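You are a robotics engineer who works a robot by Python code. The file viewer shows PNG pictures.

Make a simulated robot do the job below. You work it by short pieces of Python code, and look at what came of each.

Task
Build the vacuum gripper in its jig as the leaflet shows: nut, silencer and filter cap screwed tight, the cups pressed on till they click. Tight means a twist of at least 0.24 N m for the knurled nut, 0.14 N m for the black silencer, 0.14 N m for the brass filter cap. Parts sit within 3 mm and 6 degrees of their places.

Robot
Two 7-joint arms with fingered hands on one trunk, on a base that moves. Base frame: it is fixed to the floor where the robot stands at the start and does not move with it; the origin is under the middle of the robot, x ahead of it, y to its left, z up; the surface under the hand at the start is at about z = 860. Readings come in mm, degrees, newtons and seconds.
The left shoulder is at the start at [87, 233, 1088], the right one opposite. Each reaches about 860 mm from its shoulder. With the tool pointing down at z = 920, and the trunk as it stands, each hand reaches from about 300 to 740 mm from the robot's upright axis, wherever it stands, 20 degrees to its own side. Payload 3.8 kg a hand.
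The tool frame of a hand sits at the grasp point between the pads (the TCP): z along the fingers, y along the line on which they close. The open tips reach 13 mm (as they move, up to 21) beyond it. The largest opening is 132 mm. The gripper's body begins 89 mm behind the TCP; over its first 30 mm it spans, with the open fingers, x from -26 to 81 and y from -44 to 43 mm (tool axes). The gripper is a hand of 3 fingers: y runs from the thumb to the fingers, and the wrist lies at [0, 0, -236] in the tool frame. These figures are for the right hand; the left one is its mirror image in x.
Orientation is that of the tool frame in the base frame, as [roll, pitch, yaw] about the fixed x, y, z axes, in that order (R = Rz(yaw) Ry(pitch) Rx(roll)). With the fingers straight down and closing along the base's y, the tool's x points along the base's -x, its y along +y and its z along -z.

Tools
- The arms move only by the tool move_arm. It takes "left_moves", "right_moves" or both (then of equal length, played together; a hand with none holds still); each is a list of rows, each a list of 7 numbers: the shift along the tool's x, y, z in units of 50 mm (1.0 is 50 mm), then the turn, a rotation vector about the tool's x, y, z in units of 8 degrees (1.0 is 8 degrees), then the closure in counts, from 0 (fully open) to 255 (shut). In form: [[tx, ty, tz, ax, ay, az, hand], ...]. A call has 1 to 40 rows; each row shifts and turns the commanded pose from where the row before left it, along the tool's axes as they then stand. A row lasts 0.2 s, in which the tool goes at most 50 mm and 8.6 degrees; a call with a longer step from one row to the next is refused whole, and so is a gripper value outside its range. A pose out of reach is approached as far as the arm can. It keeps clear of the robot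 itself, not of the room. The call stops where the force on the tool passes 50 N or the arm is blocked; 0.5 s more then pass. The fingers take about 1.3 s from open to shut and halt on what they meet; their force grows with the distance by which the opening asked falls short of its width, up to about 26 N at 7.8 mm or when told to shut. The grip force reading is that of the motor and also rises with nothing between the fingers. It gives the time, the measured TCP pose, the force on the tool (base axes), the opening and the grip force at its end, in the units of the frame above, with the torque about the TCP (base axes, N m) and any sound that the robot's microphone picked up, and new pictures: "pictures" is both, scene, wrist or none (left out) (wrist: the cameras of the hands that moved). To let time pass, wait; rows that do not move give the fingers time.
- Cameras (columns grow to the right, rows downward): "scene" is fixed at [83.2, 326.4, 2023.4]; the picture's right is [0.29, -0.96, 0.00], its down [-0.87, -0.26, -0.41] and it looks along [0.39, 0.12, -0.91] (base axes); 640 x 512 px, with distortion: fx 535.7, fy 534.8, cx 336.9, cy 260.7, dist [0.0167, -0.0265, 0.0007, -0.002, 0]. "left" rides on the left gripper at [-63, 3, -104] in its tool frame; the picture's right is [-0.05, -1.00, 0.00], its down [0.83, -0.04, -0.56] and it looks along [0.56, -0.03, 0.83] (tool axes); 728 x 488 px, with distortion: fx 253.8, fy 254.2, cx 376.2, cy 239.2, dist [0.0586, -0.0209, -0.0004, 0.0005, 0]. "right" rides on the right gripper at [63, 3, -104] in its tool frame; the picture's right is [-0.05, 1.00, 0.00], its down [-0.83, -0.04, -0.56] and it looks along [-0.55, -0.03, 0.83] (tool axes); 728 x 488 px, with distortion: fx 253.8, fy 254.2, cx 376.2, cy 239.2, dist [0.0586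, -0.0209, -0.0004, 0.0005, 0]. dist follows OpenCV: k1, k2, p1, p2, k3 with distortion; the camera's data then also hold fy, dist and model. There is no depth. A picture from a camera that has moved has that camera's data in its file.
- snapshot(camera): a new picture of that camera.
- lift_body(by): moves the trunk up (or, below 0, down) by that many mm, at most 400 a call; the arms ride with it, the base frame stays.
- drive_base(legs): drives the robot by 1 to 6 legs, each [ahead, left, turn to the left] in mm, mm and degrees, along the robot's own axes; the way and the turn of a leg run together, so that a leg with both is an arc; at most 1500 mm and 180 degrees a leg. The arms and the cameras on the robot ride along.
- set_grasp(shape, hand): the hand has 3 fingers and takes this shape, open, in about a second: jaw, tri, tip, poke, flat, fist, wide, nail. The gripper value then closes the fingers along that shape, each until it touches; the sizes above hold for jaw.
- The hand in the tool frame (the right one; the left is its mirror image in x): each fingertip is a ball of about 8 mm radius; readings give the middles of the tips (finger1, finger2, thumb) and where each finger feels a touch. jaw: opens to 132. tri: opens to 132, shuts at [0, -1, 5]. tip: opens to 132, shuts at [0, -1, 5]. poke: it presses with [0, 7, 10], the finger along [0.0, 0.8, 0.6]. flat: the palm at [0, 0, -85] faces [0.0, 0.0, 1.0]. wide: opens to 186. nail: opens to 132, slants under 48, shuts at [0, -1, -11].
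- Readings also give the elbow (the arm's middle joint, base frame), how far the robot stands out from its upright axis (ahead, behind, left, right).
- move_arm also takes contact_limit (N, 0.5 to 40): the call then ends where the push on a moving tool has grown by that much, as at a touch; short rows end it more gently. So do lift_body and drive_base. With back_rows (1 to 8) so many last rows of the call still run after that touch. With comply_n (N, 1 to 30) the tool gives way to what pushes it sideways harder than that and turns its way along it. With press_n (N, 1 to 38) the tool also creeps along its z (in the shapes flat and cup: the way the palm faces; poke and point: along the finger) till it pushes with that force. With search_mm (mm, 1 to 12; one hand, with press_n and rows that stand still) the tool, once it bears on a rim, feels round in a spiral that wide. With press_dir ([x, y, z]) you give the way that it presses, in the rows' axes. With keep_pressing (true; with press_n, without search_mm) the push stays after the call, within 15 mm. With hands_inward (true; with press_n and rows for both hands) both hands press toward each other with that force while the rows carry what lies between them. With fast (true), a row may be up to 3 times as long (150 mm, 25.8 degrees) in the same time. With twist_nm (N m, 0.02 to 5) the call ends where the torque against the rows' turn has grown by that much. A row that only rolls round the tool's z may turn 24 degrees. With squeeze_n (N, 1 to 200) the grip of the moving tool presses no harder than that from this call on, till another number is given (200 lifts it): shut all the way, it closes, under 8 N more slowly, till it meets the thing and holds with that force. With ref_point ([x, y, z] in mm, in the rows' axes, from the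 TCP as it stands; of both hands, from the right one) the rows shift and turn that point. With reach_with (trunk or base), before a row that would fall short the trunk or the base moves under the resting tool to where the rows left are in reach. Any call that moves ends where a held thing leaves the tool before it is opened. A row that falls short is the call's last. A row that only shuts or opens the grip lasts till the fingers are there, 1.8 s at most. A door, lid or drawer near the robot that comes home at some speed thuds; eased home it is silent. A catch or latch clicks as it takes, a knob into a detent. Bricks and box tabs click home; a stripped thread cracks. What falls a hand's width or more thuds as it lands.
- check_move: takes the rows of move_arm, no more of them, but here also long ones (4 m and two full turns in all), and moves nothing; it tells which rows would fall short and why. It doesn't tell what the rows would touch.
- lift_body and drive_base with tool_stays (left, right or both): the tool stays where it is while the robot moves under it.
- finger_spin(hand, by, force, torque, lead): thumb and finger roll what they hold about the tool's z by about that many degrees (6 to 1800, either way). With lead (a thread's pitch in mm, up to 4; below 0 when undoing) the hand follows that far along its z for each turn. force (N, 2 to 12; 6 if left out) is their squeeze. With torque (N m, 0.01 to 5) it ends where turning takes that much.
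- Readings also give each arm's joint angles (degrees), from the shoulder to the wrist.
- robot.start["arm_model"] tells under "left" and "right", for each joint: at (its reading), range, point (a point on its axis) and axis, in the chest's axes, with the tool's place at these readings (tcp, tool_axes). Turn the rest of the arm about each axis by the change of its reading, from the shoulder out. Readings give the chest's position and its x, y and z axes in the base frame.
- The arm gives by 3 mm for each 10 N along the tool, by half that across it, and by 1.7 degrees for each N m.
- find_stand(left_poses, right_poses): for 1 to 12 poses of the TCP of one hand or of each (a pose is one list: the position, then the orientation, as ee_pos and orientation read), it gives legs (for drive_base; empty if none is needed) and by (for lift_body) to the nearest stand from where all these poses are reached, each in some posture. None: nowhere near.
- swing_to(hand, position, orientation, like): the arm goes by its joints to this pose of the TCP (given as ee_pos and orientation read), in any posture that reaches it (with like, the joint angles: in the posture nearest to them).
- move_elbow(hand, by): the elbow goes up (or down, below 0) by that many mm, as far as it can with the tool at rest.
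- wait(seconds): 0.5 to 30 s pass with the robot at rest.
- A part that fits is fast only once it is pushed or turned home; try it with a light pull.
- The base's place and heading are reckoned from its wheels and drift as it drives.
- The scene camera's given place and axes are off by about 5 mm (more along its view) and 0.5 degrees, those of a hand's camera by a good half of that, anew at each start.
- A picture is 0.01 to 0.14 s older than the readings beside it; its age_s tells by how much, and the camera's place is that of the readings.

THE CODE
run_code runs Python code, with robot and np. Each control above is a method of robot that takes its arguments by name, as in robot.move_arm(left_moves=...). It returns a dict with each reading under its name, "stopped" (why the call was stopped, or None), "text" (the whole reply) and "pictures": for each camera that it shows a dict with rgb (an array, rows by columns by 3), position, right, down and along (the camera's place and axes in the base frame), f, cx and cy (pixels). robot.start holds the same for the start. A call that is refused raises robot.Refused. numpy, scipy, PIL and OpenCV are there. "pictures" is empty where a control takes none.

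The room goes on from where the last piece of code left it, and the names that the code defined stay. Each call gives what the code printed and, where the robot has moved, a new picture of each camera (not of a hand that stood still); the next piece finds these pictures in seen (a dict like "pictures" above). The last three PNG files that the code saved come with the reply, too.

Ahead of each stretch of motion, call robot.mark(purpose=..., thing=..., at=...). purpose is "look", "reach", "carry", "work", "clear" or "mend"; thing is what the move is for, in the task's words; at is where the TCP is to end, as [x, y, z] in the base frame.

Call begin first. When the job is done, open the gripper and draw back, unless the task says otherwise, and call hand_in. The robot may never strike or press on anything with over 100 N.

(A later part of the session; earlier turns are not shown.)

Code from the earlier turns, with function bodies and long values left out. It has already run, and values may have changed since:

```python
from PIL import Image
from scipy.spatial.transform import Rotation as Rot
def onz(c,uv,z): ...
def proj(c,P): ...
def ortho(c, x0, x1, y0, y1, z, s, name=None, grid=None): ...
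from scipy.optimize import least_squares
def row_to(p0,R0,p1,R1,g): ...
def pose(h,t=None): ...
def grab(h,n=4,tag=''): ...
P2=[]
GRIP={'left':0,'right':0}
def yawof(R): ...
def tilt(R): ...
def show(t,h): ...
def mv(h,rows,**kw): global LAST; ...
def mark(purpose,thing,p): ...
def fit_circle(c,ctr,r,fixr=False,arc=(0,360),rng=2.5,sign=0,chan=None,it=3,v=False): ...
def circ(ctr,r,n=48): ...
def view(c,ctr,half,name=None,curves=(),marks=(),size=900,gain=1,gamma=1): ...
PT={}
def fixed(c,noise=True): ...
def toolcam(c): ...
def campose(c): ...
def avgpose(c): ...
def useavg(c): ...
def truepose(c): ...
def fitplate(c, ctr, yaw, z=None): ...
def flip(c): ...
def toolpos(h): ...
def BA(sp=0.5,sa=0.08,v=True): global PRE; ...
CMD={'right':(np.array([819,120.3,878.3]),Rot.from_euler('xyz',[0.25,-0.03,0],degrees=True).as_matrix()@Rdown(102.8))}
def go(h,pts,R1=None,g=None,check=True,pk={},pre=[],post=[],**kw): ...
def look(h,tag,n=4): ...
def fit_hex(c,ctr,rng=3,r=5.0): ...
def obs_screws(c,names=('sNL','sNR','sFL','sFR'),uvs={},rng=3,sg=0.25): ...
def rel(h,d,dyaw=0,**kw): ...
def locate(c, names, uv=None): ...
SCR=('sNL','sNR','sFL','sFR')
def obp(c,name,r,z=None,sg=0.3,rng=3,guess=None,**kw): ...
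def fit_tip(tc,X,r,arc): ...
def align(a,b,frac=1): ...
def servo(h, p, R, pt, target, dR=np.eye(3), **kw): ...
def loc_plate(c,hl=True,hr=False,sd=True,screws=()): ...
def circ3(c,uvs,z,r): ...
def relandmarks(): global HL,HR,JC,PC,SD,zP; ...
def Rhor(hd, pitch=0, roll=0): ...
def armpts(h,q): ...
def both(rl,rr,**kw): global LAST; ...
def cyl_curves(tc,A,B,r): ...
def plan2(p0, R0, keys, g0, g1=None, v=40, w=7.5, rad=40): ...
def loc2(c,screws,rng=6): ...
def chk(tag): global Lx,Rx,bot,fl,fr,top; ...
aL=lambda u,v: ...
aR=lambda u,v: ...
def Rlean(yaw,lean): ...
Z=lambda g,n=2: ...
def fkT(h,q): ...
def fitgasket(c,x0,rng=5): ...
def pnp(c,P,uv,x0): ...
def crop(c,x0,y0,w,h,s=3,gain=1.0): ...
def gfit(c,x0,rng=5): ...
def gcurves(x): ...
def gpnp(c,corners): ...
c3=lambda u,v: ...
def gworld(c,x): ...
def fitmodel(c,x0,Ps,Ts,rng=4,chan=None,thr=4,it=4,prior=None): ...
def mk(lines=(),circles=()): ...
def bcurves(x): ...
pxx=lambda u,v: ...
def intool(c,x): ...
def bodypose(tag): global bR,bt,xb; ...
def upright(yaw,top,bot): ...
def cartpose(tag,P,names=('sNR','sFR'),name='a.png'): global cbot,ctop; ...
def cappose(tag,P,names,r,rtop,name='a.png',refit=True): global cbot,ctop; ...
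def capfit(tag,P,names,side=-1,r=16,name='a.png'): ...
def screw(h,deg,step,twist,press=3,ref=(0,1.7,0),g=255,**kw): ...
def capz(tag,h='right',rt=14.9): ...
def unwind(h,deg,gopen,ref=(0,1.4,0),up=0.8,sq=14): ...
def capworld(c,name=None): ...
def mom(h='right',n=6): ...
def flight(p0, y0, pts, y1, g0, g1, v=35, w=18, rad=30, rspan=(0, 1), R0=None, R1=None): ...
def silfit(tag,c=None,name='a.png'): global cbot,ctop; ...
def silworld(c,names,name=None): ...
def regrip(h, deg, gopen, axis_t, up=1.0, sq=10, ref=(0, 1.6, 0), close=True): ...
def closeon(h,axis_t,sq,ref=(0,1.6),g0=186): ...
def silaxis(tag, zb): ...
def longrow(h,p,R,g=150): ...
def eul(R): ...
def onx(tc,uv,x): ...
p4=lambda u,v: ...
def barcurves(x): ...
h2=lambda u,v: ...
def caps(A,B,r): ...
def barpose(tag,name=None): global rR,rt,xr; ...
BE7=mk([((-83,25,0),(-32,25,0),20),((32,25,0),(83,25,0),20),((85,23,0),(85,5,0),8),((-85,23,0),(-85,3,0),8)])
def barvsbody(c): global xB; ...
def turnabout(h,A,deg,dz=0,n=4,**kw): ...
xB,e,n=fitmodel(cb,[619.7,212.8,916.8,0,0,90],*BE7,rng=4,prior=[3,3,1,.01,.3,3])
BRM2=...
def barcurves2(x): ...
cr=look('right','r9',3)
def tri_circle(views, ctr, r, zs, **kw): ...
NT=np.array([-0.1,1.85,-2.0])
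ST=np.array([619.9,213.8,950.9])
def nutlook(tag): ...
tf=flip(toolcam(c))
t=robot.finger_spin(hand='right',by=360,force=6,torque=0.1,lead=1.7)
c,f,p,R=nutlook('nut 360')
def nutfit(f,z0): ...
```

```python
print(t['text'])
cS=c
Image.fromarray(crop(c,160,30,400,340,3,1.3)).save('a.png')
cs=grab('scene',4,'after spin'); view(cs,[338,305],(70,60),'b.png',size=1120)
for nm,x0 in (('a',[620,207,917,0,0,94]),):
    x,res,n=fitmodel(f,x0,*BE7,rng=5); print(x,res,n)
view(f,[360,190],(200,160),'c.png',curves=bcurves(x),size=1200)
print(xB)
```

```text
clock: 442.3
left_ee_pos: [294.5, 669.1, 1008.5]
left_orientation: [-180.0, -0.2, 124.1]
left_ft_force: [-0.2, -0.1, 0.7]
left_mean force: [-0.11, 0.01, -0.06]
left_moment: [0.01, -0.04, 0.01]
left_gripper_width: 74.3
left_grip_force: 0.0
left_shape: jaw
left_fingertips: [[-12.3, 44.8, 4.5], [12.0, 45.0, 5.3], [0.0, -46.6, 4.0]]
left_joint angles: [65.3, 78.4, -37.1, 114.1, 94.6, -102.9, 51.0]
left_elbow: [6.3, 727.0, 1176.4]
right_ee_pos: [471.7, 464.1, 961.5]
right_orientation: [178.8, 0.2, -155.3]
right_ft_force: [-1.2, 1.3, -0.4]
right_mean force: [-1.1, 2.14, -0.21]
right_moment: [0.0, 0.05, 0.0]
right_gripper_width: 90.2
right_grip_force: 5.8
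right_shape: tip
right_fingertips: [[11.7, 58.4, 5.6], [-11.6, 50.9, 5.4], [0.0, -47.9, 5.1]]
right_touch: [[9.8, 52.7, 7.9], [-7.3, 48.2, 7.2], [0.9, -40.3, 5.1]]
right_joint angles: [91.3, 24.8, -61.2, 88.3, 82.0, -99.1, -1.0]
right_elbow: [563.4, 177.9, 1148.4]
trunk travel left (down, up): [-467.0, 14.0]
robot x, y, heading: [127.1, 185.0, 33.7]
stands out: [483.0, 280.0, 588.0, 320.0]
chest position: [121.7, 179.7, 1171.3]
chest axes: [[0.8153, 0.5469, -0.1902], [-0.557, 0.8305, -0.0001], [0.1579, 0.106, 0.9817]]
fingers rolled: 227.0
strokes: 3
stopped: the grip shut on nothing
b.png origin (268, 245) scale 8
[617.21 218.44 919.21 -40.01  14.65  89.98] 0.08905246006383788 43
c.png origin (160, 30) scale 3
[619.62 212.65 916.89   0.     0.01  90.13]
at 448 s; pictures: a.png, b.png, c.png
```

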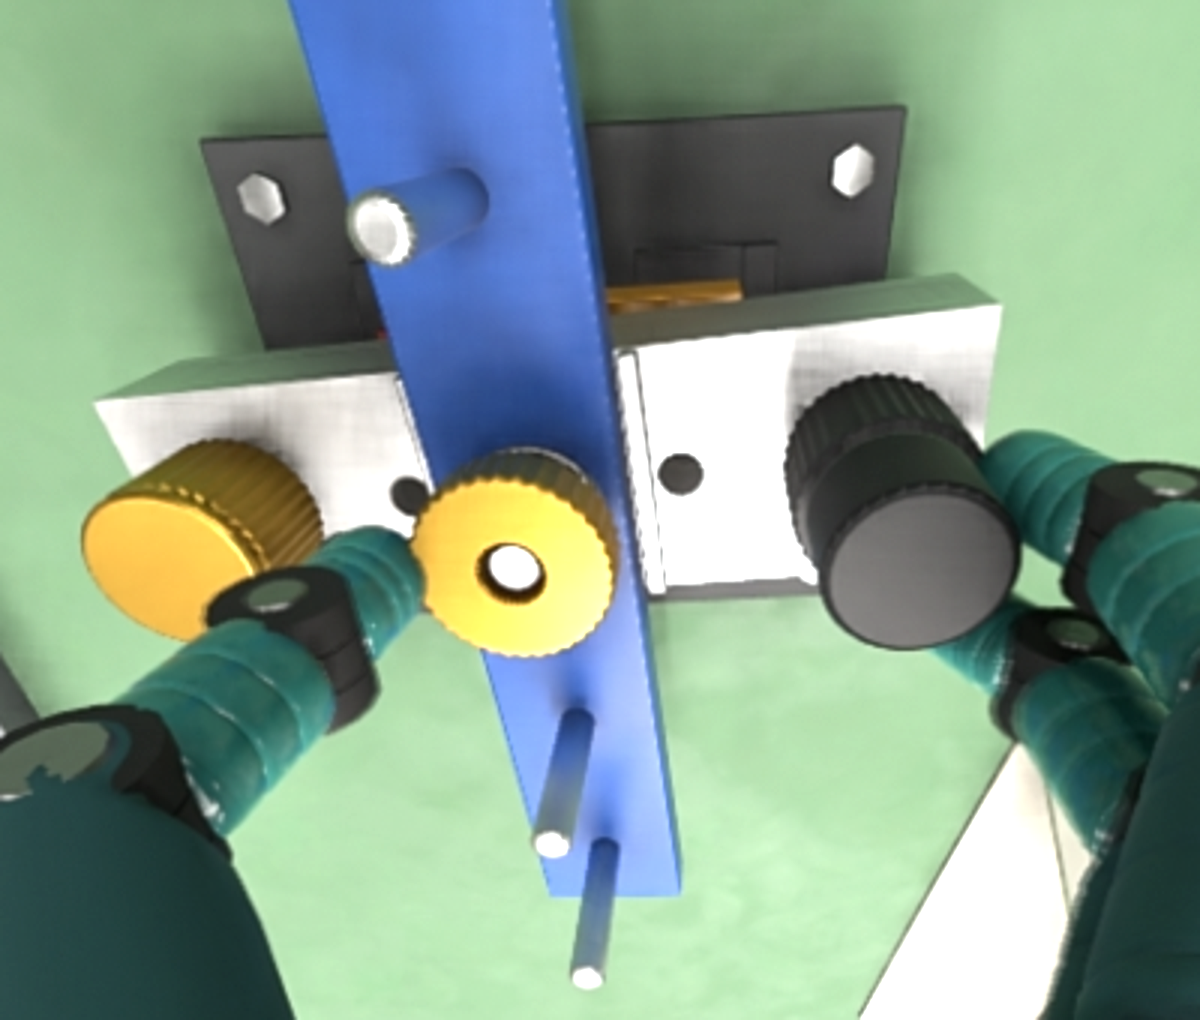

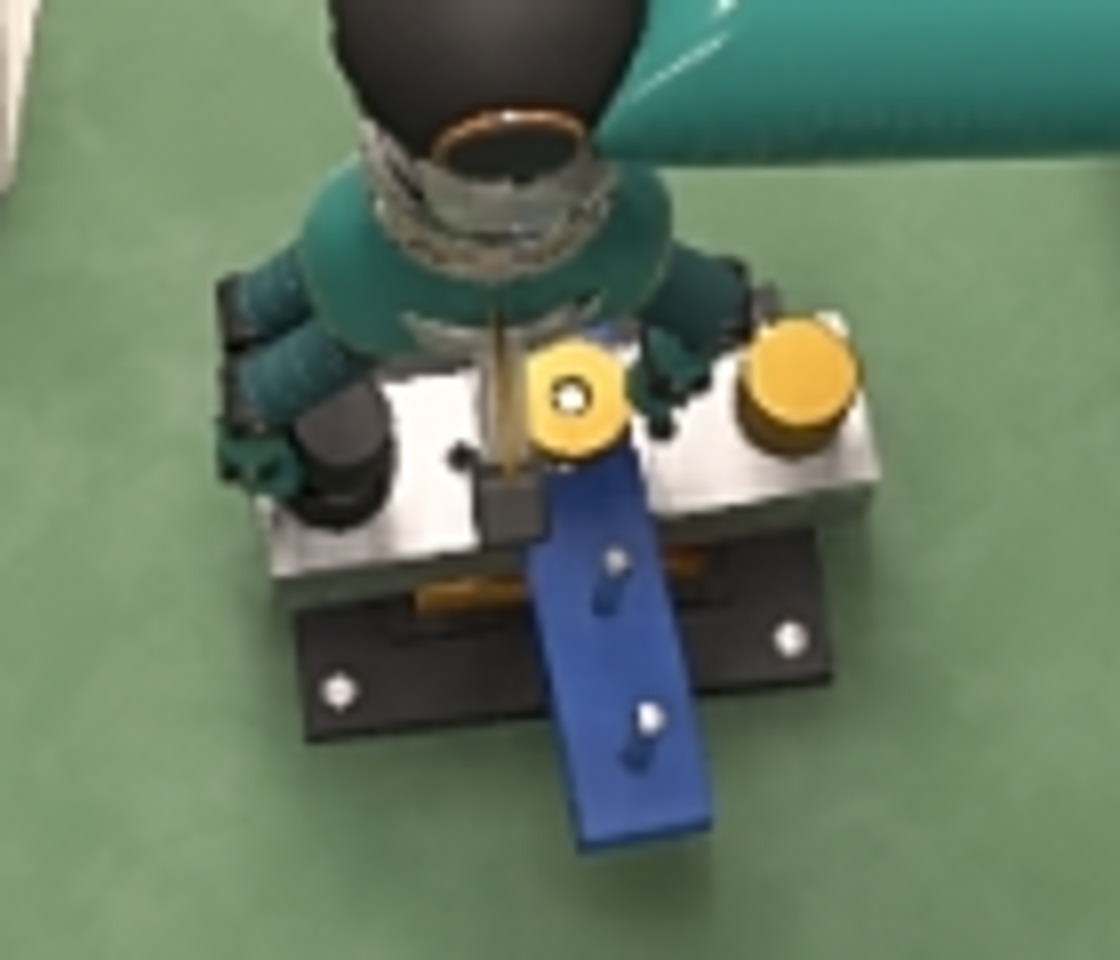

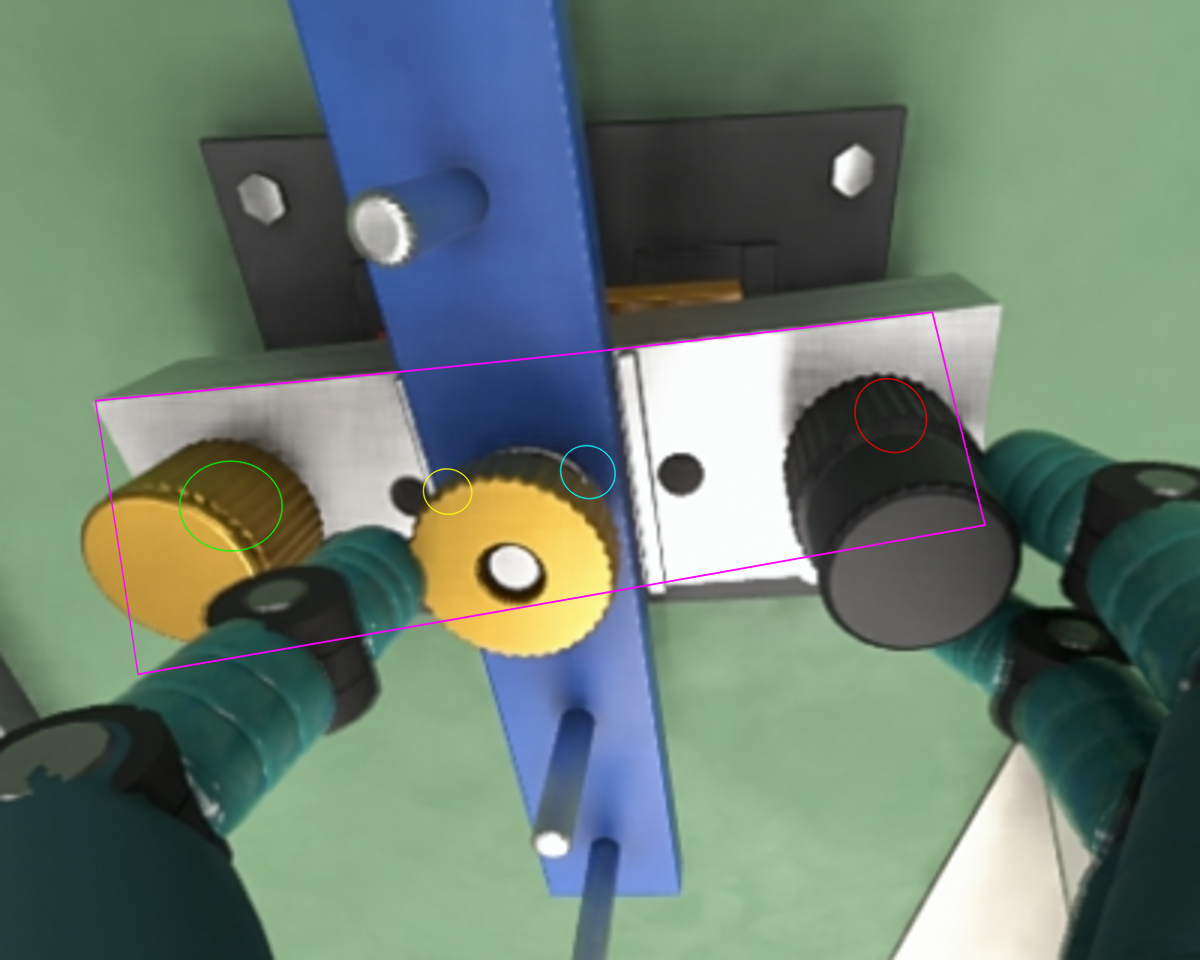

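```python
cv_=bcurves(np.zeros(6))
for q in cv_: print(np.round(q.mean(0),1),np.round(q.min(0),1),np.round(q.max(0),1))
print(BE7[0].min(0),BE7[0].max(0))
print({k:np.round(v,1) for k,v in PT.items()})
```

```text
[12.1  0.   0. ] [-85. -25.   0.] [85. 25.  0.]
[-0. -0.  0.] [-5.6 -5.6  0. ] [5.6 5.6 0. ]
[-28.  -0.   0.] [-32.6  -4.6   0. ] [-23.4   4.6   0. ]
[-64.  -0.   8.] [-72.  -8.   8.] [-56.   8.   8.]
[64. -0.  8.] [56. -8.  8.] [72.  8.  8.]
[-85.   3.   0.] [85. 25.  0.]
{'b1': array([916.9, 146.2, 907.9]), 'b2': array([919.1, 103.2, 907.4]), 'b3': array([926.2,  -2. , 902.2]), 'b4': array([926.6, -44.5, 905.5]), 'barFL': array([933.4, 166.8, 872.5]), 'barNL': array([898.5, 164.8, 871.3]), 'barhole': array([921.5,  51.2, 872.3]), 'boFL': array([ 969.6, -315.6,  890.7]), 'boNL': array([ 799.5, -338.9,  891.1]), 'boNR': array([ 808.8, -388.9,  888.7]), 'bodyC': array([ 888.5, -352.1,  890.5]), 'c2': array([ 745.5, -106. ,  907.1]), 'c3': array([ 746.1, -186.2,  907.2]), 'c4': array([ 746. , -265.8,  907.2]), 'cap': array([ 550.6, -120.3,  900.9]), 'gC': array([498.8, 614.2, 873. ]), 'gL': array([498.9, 642.1, 873.9]), 'gR': array([498.8, 586. , 873.6]), 'green': array([ 511.1, -146.7,  909.3]), 'hL': array([811.2, 145.9, 874.3]), 'hR': array([823.6,  91.2, 874.3]), 'nut': array([ 586.7, -242.9,  889.6]), 'pFL': array([835.6, 163.7, 874.3]), 'pFR': array([853.4,  85.9, 874.3]), 'pNL': array([781.4, 151.3, 874.3]), 'pNR': array([799.3,  73.5, 874.3]), 'peg': array([ 590.8, -106.5,  886.3]), 'peg2': array([ 671.9, -186.7,  880. ]), 'pin1': array([510.9, -16.5, 893.1]), 'pin2': array([510.9, -76.4, 893.2]), 'portB': array([ 825.8, -361.3,  897. ]), 'portK': array([ 951. , -342.7,  897.7]), 'sFL': array([669. , 278. , 872.8]), 'sFR': array([669.2, 149.9, 872.9]), 'sNL':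 array([570.7, 277.7, 872.8]), 'sNR': array([571.3, 149.8, 872.8]), 'sil': array([675.4, -87.9, 918.2]), 'sl1': array([674.9, -40.3, 897.8]), 'sl2': array([ 554.7, -170.1,  897.6]), 'sl3': array([ 636.2, -269.9,  897.7]), 'sl4': array([ 695.9, -277.1,  897.7]), 'stud': array([817.4, 118.7, 941.2]), 'tFL': array([785.5,  24.2, 874. ]), 'tFR': array([ 786.5, -315.3,  874.1]), 'tNL': array([476. ,  23.3, 874.1]), 'tNR': array([ 477.1, -315.7,  874. ]), 'washer': array([590.8, -26.2, 884.9]), 'white': array([ 511.2, -216.8,  909. ]), 'peg1': array([670.6, -25. , 881.8]), 'jHL': array([619.5, 242. , 883.9]), 'jHR': array([619.6, 186.1, 883.9]), 'jSD': array([619.6, 214.1, 950.9]), 'boFR': array([ 975.2, -364.8,  891.1])}
at 448 s; pictures: none, as the robot has not moved
```

```python
uv=np.array([(95,402),(1001,305),(185,360),(955,274),(410,496),(680,473),(513,566),(922,572)])/3+[160,30]-0.33
Pm=np.array([(-85,25,0),(85,25,0),(-85,25,-26),(85,25,-26),(-28,0,0),(28,0,0),(0,0,34),(64,0,43.4)],float)
wt=np.array([1,1,.3,.3,1,1,.6,.4])
def ff_(x):
    R=Rot.from_euler('xyz',x[3:],degrees=True).as_matrix(); return ((proj(f,Pm@R.T+x[:3])-uv)*wt[:,None]).ravel()
s=least_squares(ff_,xB); print(s.x,np.round(s.fun,1))
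x,res,n=fitmodel(f,s.x,*BE7,rng=2,prior=[2,2,2,2,2,2]); print(x,res,n); xT=x
xb,res,n=fitmodel(f,[620,208,932,-5,0,184],*BRM2,rng=5,chan=(0,-1,1)); print(xb,res,n)
Rb=Rot.from_euler('xyz',x[3:],degrees=True).as_matrix()
for nm,q in dict(plate_c=(0,0,-43),plate_R=(-40,0,-43),plate_L=(40,0,-43),stud=(0,0,34),sil=(64,0,43.4)).items(): print(nm,Rb@np.array(q)+x[:3])
view(f,[360,190],(200,160),'c.png',curves=bcurves(x)+barcurves2(xb),size=1200,gain=1.3)
view(f,[385,130],(70,30),'b.png',size=1400,gain=2.2)
```

```text
[619.72 209.53 919.64   0.02  -4.95  94.68] [-0.2 -0.5 -0.2 -0.2 -1.3  0.4  0.5  0.2  1.3  0.3  0.4  0.3 -0.7  0.4 -0.8 -0.5]
[619.54 209.93 919.92  -0.42  -4.12  94.51] 0.09462053798686185 54
[620.62 208.43 933.19  -5.77  -0.42 184.22] 0.3003776990716029 115
plate_c [619.61 213.03 877.03]
plate_R [622.75 173.26 874.15]
plate_L [616.48 252.81 879.91]
stud [619.49 207.47 953.83]
sil [614.45 270.43 967.81]
c.png origin (160, 30) scale 3
b.png origin (315, 100) scale 10
at 448 s; pictures: c.png, b.png
```

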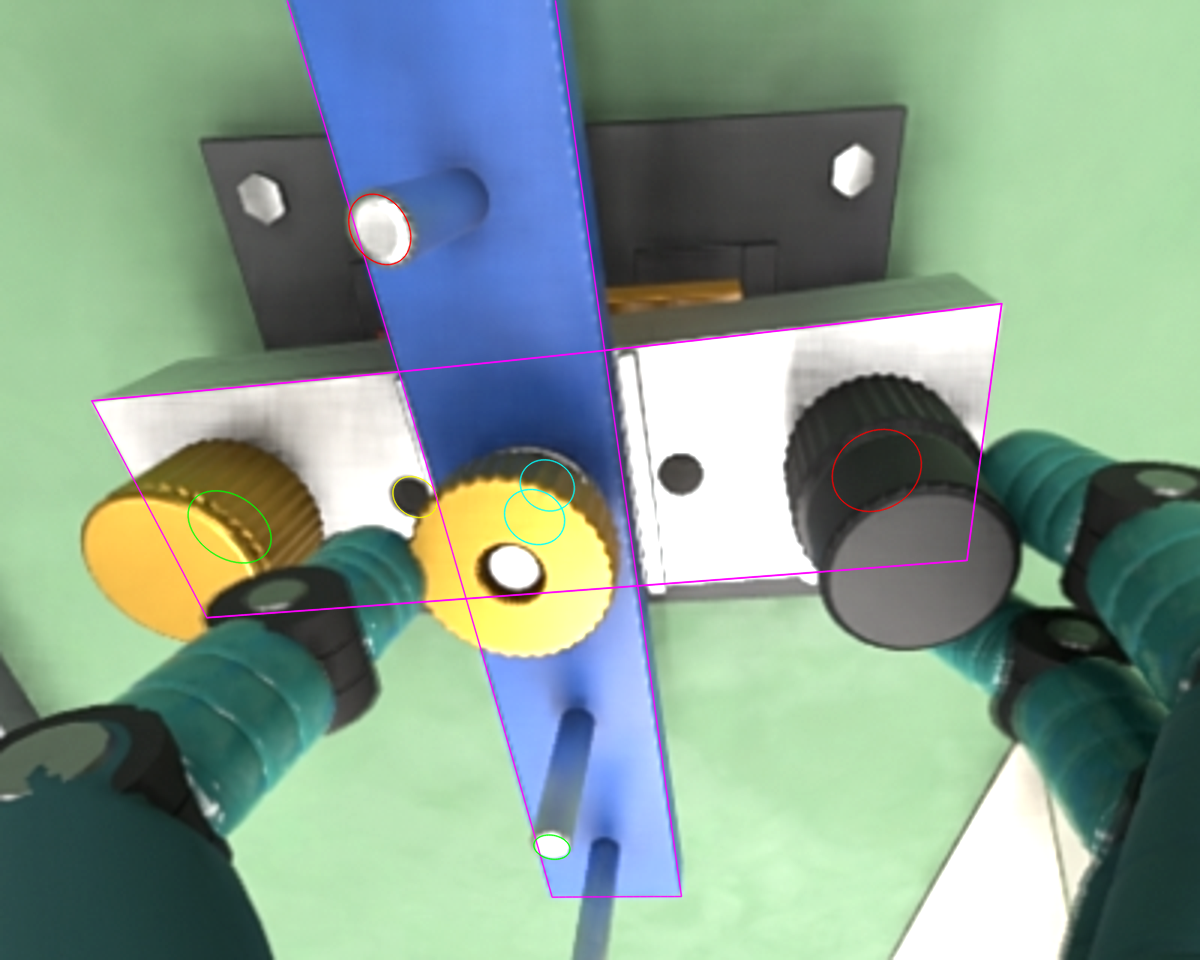

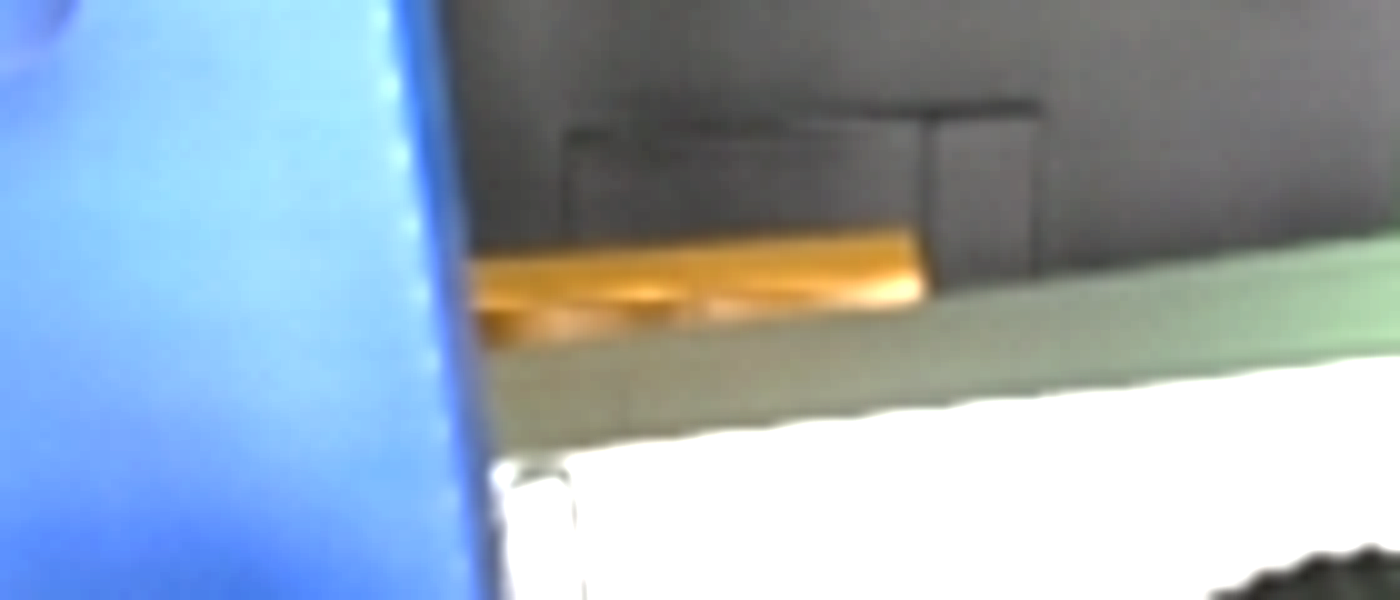

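```python
xT=np.array([619.6,209.7,919.8,-0.2,-4.6,94.5]); xG=np.array([619.6,213.6,916.9,0,0,90.3])
RbT=Rot.from_euler('xyz',xT[3:],degrees=True).as_matrix()
pT_,RT_=truepose(cS); ph=RbT.T@(pT_-xT[:3]); Rh=RbT.T@RT_
p0,R0=pose('right'); off=p0-pT_
rows=[]; p,R=p0,R0; n=10
for i in range(1,n+1):
    uy=min(1,i/5); ut=np.clip((i-3)/7,0,1)
    xx=xT.copy(); xx[5]+=uy*(xG[5]-xT[5]); xx[:5]+=ut*(xG[:5]-xT[:5])
    Rb=Rot.from_euler('xyz',xx[3:],degrees=True).as_matrix()
    pn=Rb@ph+xx[:3]+off; Rn=Rb@Rh@RT_.T@R0
    rows.append([float(v) for v in row_to(p,R,pn,Rn,255)]); p,R=pn,Rn
print(p,yawof(R),tilt(R),p-p0); print(np.round(np.array(rows),3))
print(robot.check_move(right_moves=rows)['text'][:200])
GRIP['right']
```

```text
[622.17 237.02 956.76] 176.3289460182165 [ 0.1  -3.42] [ 1.68  7.06 -4.74]
[[ -0.01   0.     0.     0.    -0.     0.1  255.  ]
 [ -0.01   0.     0.     0.    -0.     0.1  255.  ]
 [ -0.01   0.     0.     0.    -0.     0.1  255.  ]
 [ -0.01   0.02   0.01   0.08  -0.     0.1  255.  ]
 [ -0.01   0.02   0.01   0.08  -0.     0.1  255.  ]
 [  0.     0.02   0.01   0.08  -0.    -0.   255.  ]
 [  0.     0.02   0.01   0.08  -0.    -0.   255.  ]
 [  0.     0.02   0.01   0.08  -0.    -0.   255.  ]
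 [  0.     0.02   0.01   0.08  -0.    -0.   255.  ]
 [  0.     0.02   0.01   0.08  -0.    -0.   255.  ]]
every row is in reach
right fingertips at the last pose, as now bent (base frame): [[437.0, 520.0, 947.0], [462.0, 522.0, 947.0], [485.0, 427.0, 955.0]]
at 450 s; pictures: scene
```

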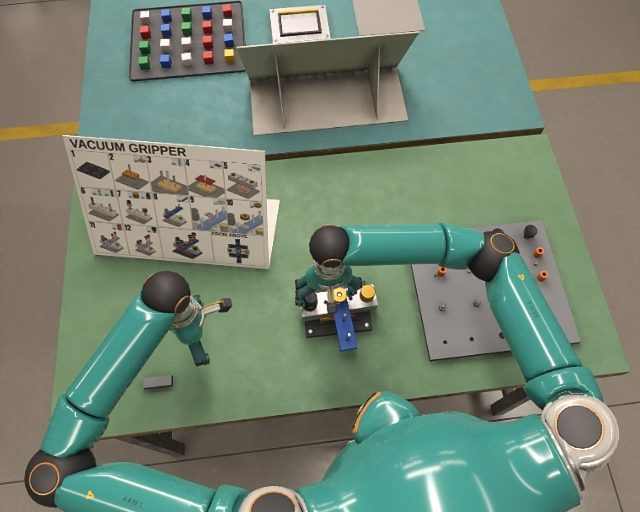

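```python
c0=grab('right',1,'pre mend'); d=np.abs(c0['rgb'].astype(int)-cS['rgb'].astype(int)).mean(2); print('pic change',d.mean(),np.percentile(d,99.5))
if np.percentile(d,99.5)<40:
    mark('mend','vacuum gripper in its jig',p)
    t=mv('right',rows+Z(255,2),squeeze_n=6,contact_limit=6); CMD['right']=pose('right') if t['stopped'] else (p,R)
    c,f,p,R=nutlook('eased back')
    x,res,n=fitmodel(f,xG,*BE7,rng=4,prior=[3,3,3,3,3,3]); print(x,res,n)
    view(f,[360,190],(200,160),'c.png',curves=bcurves(x),size=1200,gain=1.3)
```

```text
pic change 8.105261627034169 21.0
right p [619.51 235.33 959.5 ] yaw 176.4 tilt [ 0.19 -1.82] F [ 0.18 -1.07  2.5 ] M [0.16 0.04 0.03] w 88.6 gf 6.1 stop: stopped in row 10 (right hand): the force on the tool changed by as much as was asked; the commanded pose now lies on the row's line, as far along as the tool got
   > right_touch: [[8.8, 51.5, 8.8], [-7.1, 47.5, 7.0], [-0.2, -41.8, 6.1]]
   > right joints allow a turn about the tool's z of: [170.0, -170.0]
   > stopped in row 10 (right hand): the force on the tool changed by as much as was asked; the commanded pose now lies on the row's line, as far along as the tool got
   tips [[12.1, 56.3, 4.3], [-11.3, 50.0, 6.0], [0.2, -49.5, 4.5]] q [92.8, 22.3, -62.1, 84.5, 82.1, -101.2, 2.4]
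look eased back [620.41 235.53 959.73] 176.40 [ 0.19 -1.86] vs cmd [0.9  0.2  0.23] [-0.04 -0.01 -0.  ]
eased back sNL [0.28 0.76 0.  ] r 4.69 rms 0.09
eased back sNR [0.03 0.94 0.  ] r 4.85 rms 0.08
n [-0.16 -0.61  0.18 -0.05  0.01  0.05] res [-0.14 -0.49 -0.16  0.54]
[620.23 234.89 959.91] 176.44 [ 0.18 -1.9 ]
[620.94 210.59 919.41   2.17  -2.97  92.86] 0.11619118363505307 55
c.png origin (160, 30) scale 3
at 457 s; pictures: scene, right, c.png
```

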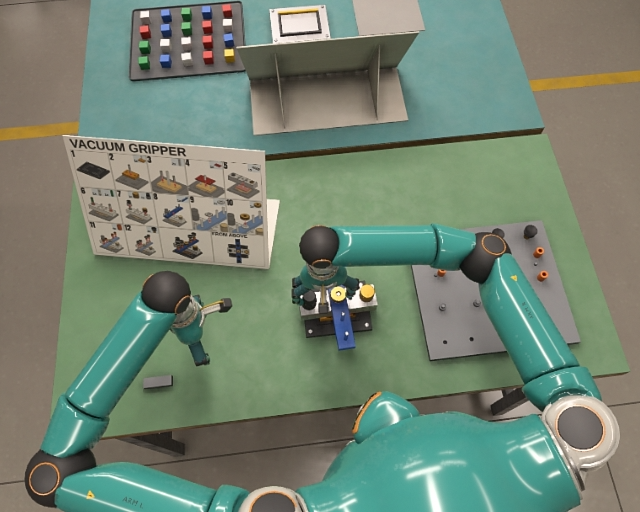

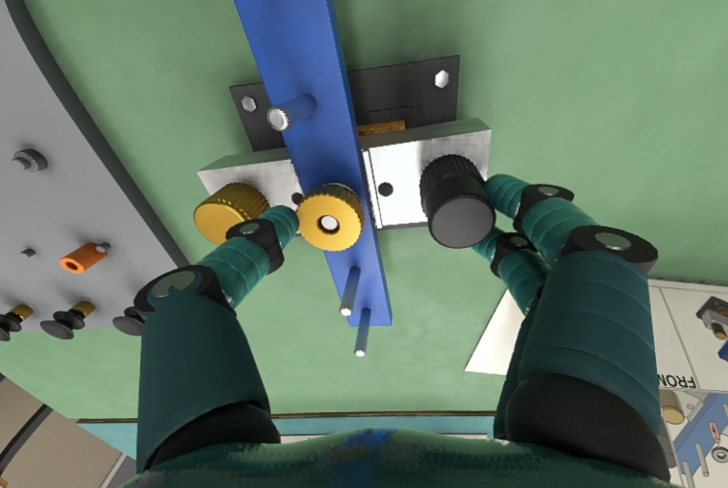

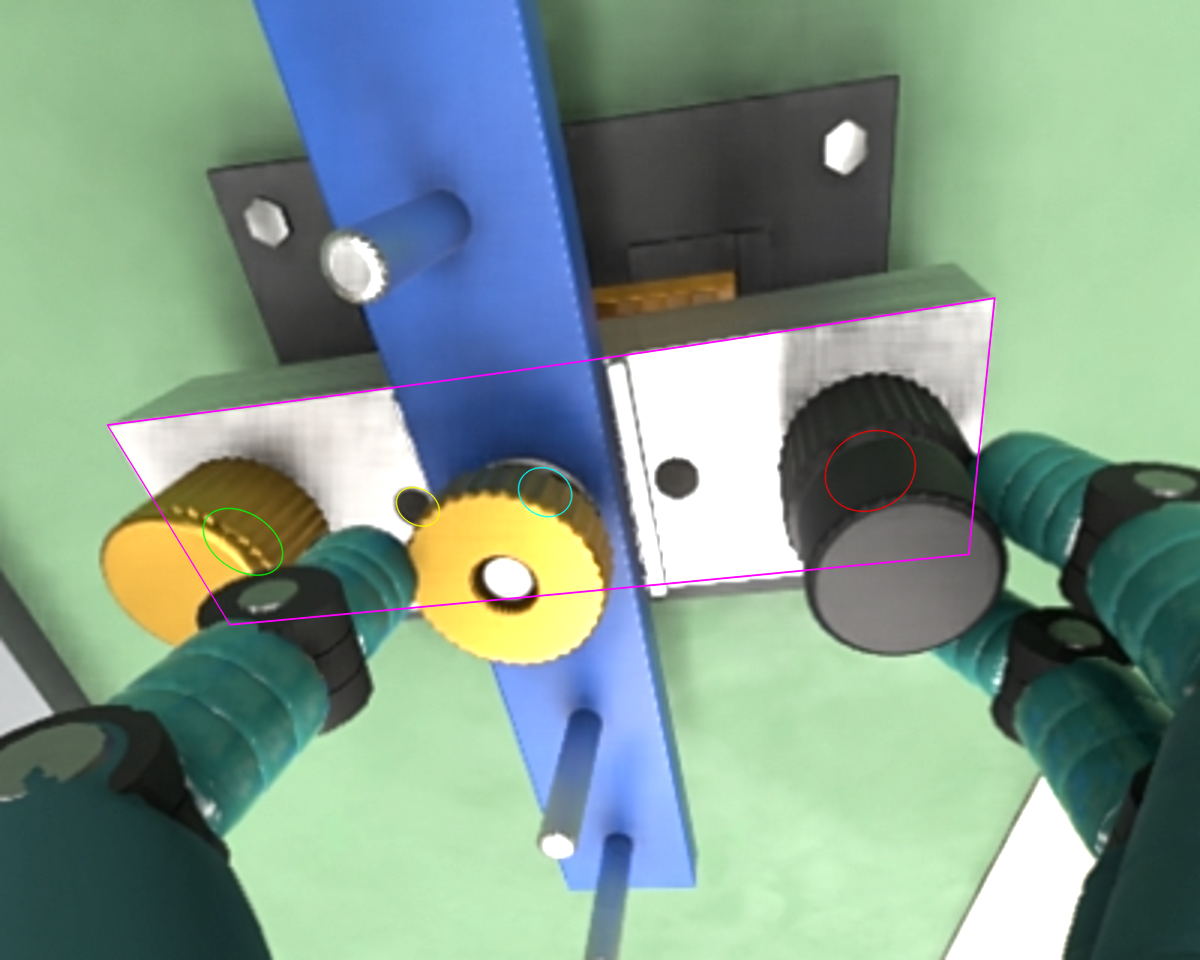

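```python
cE=c; xE=x
I1=ortho(fixed(P2[10]),570,670,150,280,876,7,grid=10); I2=ortho(fixed(P2[3]),570,670,150,280,876,7,grid=10)
Image.fromarray(np.clip(I1*1.8,0,255).astype(np.uint8)).save('a.png')
I3=ortho(f,570,620,150,280,876,7,grid=10); I4=ortho(fixed(cS),570,620,150,280,876,7,grid=10); I5=ortho(fixed(cr),570,620,150,280,876,7,grid=10)
Image.fromarray(np.clip(np.vstack([I3,I4,I5])*2.0,0,255).astype(np.uint8)).save('b.png')
view(fixed(P2[6]),[620,214,875],(110,80),'c.png',size=1320,gain=2)
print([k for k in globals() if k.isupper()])
```

```text
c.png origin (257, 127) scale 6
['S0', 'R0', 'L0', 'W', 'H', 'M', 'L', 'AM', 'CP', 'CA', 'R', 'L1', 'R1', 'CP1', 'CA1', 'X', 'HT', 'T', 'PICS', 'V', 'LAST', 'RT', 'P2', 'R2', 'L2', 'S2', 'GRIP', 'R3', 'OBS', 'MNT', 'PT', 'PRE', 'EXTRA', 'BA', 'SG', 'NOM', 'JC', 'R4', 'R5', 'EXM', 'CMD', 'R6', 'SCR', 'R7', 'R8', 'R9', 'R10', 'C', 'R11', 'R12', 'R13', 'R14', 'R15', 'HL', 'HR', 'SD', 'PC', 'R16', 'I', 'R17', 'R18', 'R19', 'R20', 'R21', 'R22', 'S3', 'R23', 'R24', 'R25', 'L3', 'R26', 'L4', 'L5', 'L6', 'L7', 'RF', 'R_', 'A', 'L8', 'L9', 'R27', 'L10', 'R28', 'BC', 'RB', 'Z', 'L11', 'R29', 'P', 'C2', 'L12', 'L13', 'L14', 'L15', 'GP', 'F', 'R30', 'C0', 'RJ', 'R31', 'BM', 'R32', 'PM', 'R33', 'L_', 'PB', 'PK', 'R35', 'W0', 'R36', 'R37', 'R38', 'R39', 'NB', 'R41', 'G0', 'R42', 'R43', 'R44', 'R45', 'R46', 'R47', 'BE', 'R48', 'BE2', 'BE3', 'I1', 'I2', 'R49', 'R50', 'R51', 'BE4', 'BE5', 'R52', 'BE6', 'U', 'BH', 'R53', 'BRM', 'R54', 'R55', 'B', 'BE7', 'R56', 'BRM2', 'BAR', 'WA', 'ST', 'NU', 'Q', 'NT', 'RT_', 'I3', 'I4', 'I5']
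at 457 s; pictures: a.png, b.png, c.png
```

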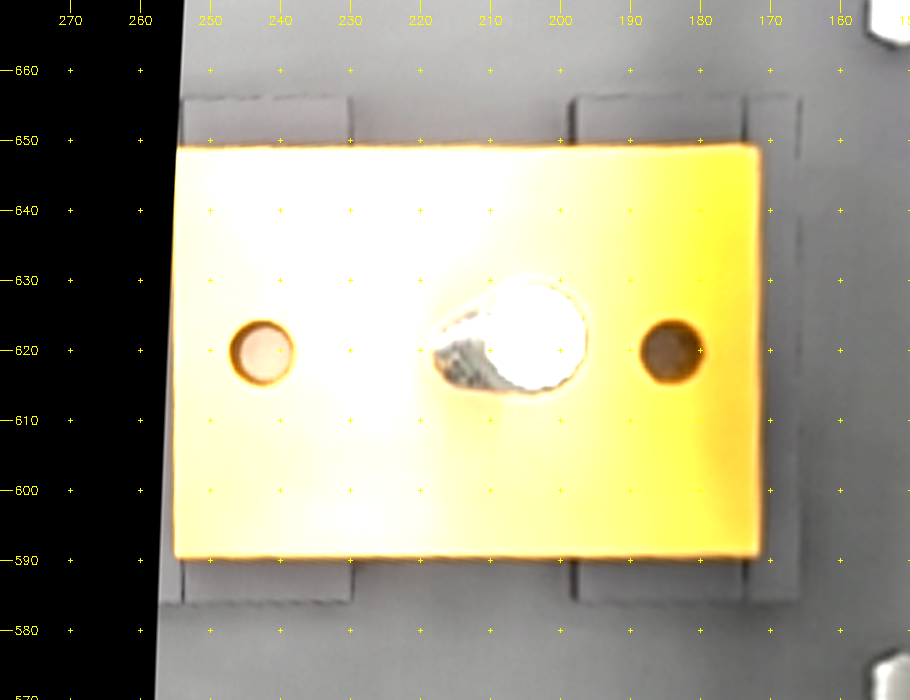

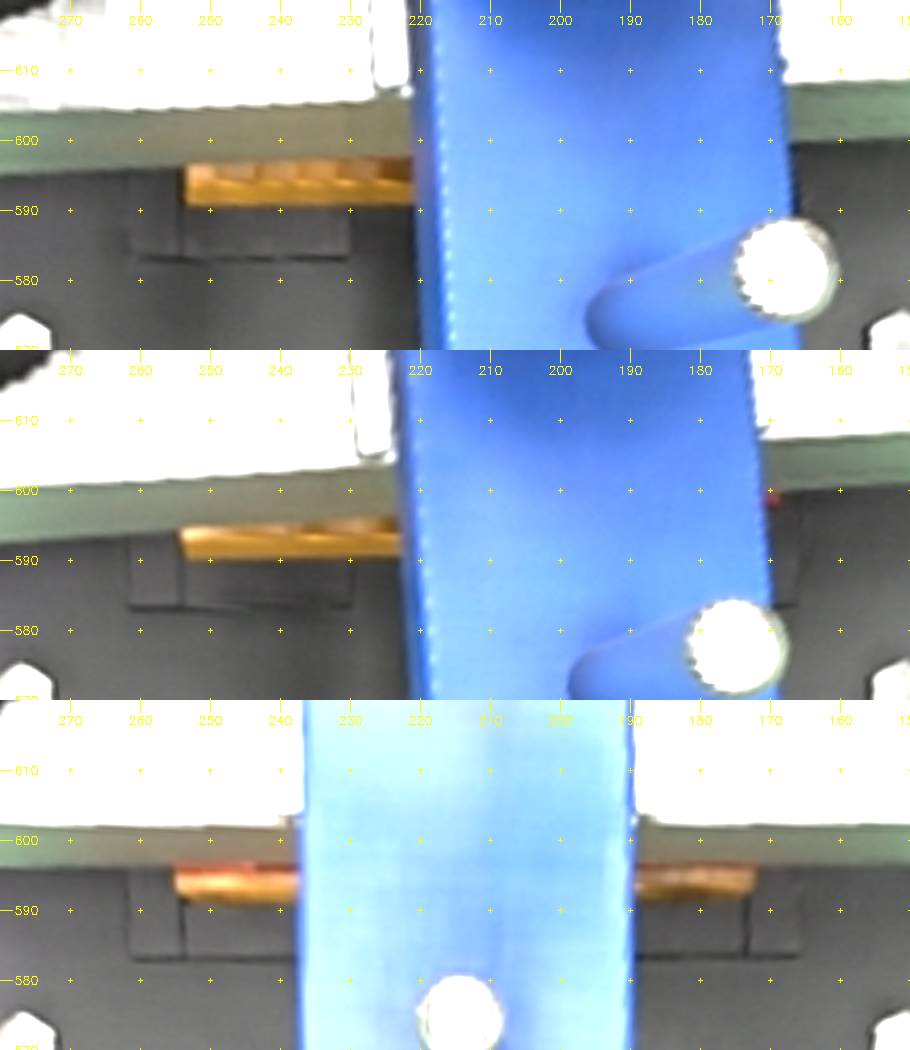

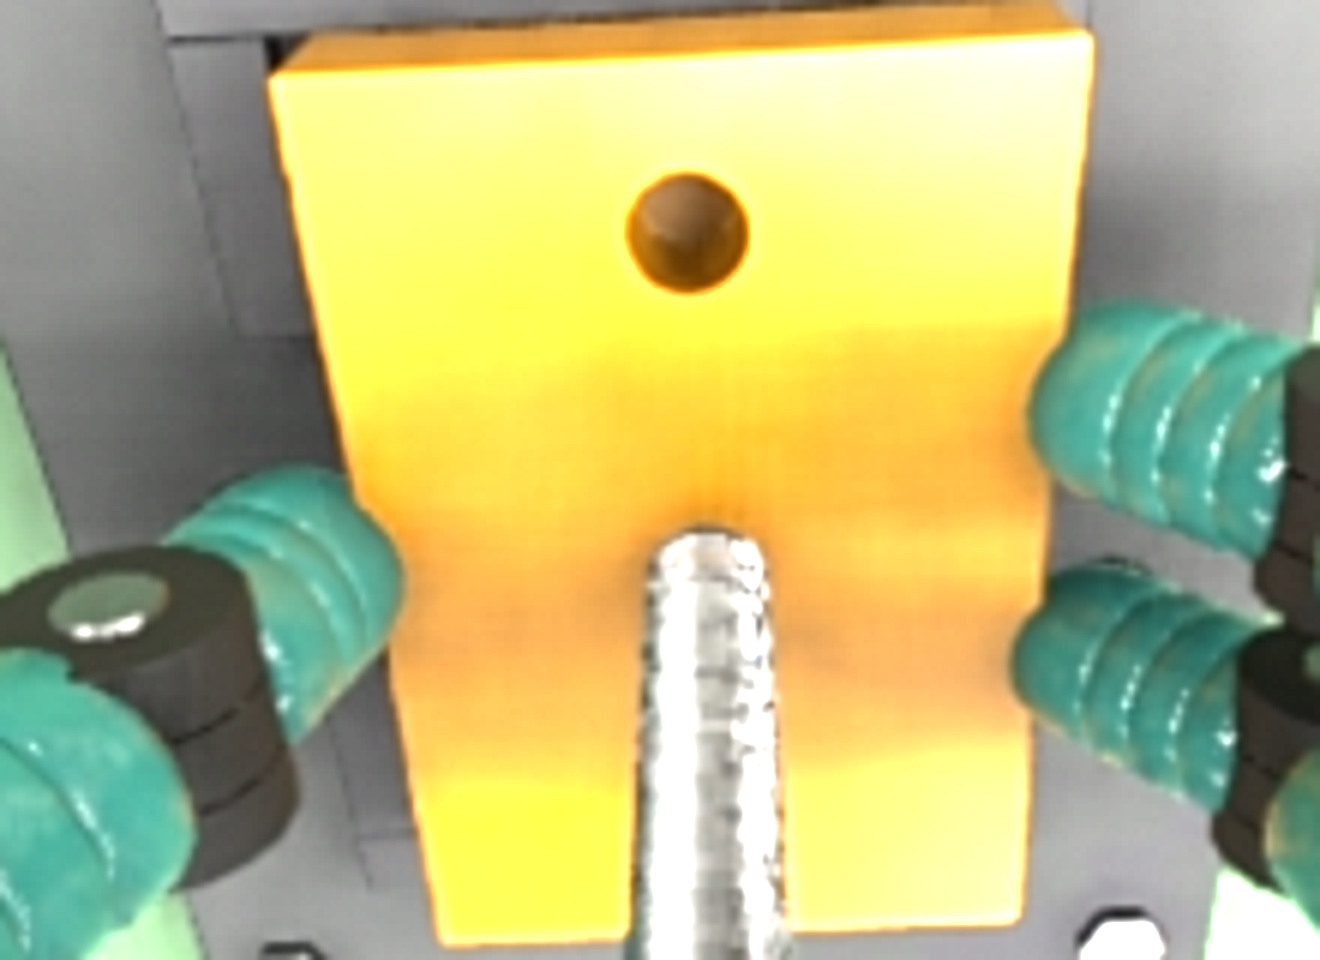

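```python
A=np.array([621.0,208.0,955.0])
t=turnabout('right',A,-4.0,dz=0.6,n=6,contact_limit=5,squeeze_n=6)
print([l for l in t['text'].split('\n') if 'heard' in l or 'mean' in l and 'right' in l])
def asm(tag,x0=None):
    c,f,p,R=nutlook(tag)
    x,res,n=fitmodel(f,xG if x0 is None else x0,*BE7,rng=4,prior=[3,3,3,3,3,3]); print('body',x,res,n)
    view(f,[360,190],(200,160),'c.png',curves=bcurves(x),size=1200,gain=1.3)
    I3=ortho(f,575,610,210,270,876,16,grid=10); Image.fromarray(np.clip(I3*2.0,0,255).astype(np.uint8)).save('b.png')
    return c,f,p,R,x
c,f,p,R,x=asm('swung',[621,211,919,2,-3,90])
```

```text
right p [621.66 236.45 958.4 ] yaw 172.4 tilt [ 0.12 -2.84] F [-2.56  2.36 -3.  ] M [-0.11 -0.03  0.07] w 89.5 gf 5.8 stop: None
   > right_touch: [[10.2, 52.3, 6.2], [-6.1, 46.4, 5.2], [0.0, -39.4, 7.1]]
   > right joints allow a turn about the tool's z of: [170.0, -170.0]
   tips [[12.1, 57.1, 5.9], [-12.3, 51.2, 5.2], [0.3, -45.8, 5.0]] q [95.6, 22.8, -65.9, 83.5, 85.0, -99.0, 6.7]
[]
look swung [622.11 236.72 958.48] 172.27 [ 0.15 -2.85] vs cmd [ 0.69  1.35 -1.62] [-1.03 -0.09 -0.13]
swung sNL [1.04 0.91 0.  ] r 4.71 rms 0.08
swung sNR [0.98 0.77 0.  ] r 4.89 rms 0.06
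n [-0.82 -0.69 -0.17 -0.04  0.05  0.01] res [-0.38 -0.29  0.03  0.  ]
[621.2  235.95 958.27] 172.28 [ 0.1  -2.89]
body [621.17 211.16 917.93   2.11  -2.62  90.81] 0.08511155479179254 56
c.png origin (160, 30) scale 3
at 462 s; pictures: scene, right, c.png, b.png
```

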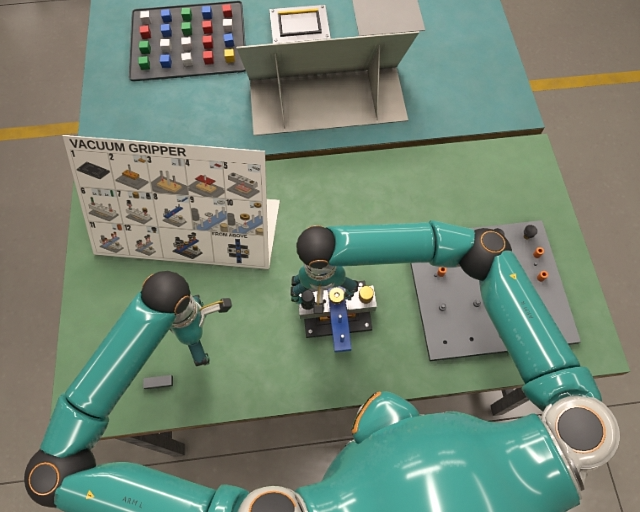

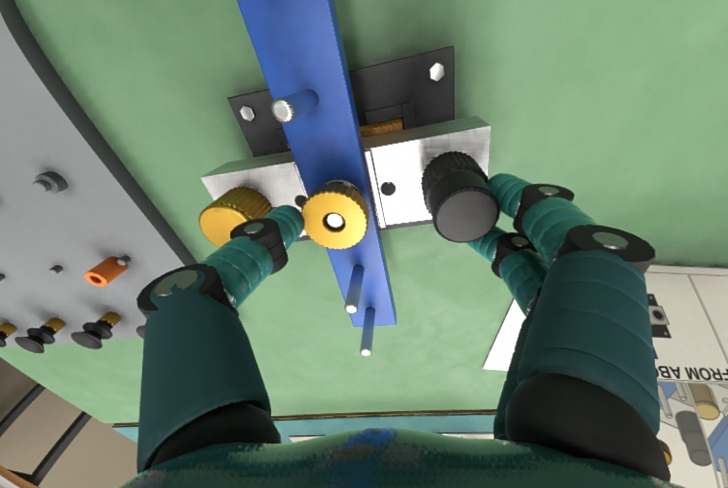

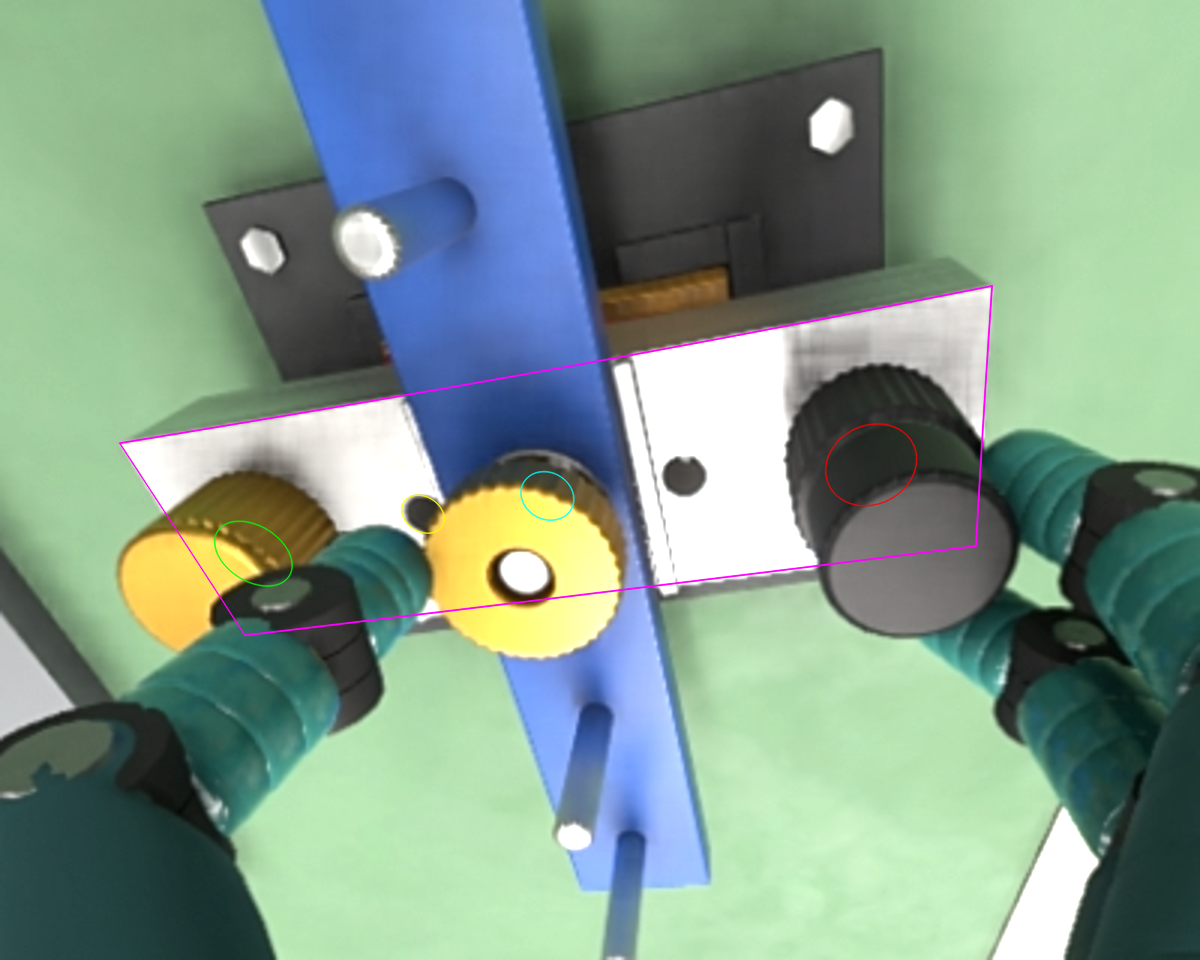

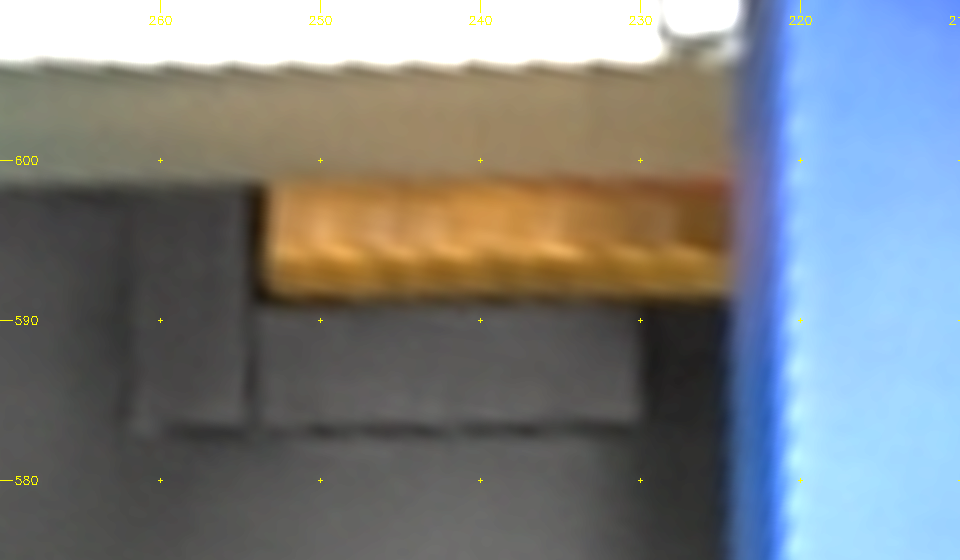

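```python
p0,R0=CMD['right']; d=np.array([-1.5,2.6,-2.6]); dt=R0.T@d
rows=[[*(dt/4/50),0,0,0,255]]*4+[[0,0,0,0,0,0,255]]+[[0,0,0,0,0,0,g] for g in (88,78,66,62)]
rows=[[float(v) for v in r_] for r_ in rows]
t=mv('right',rows,squeeze_n=6); CMD['right']=(p0+d,R0)
print([l for l in t['text'].split('\n') if 'heard' in l or 'mean' in l and 'right' in l])
c,f,p,R,x=asm('settled',[619.6,213,917,0,0,90.5])
```

```text
right p [621.45 237.2  956.6 ] yaw 172.1 tilt [ 0.04 -2.63] F [ 0.36  1.04 -0.8 ] M [-0.03  0.01  0.01] w 100.1 gf 0.1 stop: None
   > right_touch: [[9.0, 52.7, 6.5], -, -]
   > right joints allow a turn about the tool's z of: [170.0, -170.0]
   tips [[11.9, 59.0, 4.6], [-12.5, 58.7, 4.5], [0.1, -57.5, 3.5]] q [95.4, 22.5, -66.0, 83.3, 84.7, -98.6, 6.8]
['right_mean force: [-0.2, 0.66, 0.33]']
look settled [621.67 237.86 956.69] 172.07 [ 0.09 -2.66] vs cmd [ 1.75 -0.1  -0.81] [-0.84 -0.04 -0.34]
settled sNL [0.54 0.71 0.  ] r 4.70 rms 0.07
settled sNR [0.19 0.26 0.  ] r 4.90 rms 0.08
n [-0.32 -0.49 -0.51 -0.02  0.02  0.07] res [-0.63 -0.68  0.44  0.53]
[621.34 237.4  956.16] 172.14 [ 0.07 -2.68]
body [621.42 212.76 916.96   0.47   0.17  90.16] 0.10575797595887741 52
c.png origin (160, 30) scale 3
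at 467 s; pictures: scene, right, c.png, b.png
```

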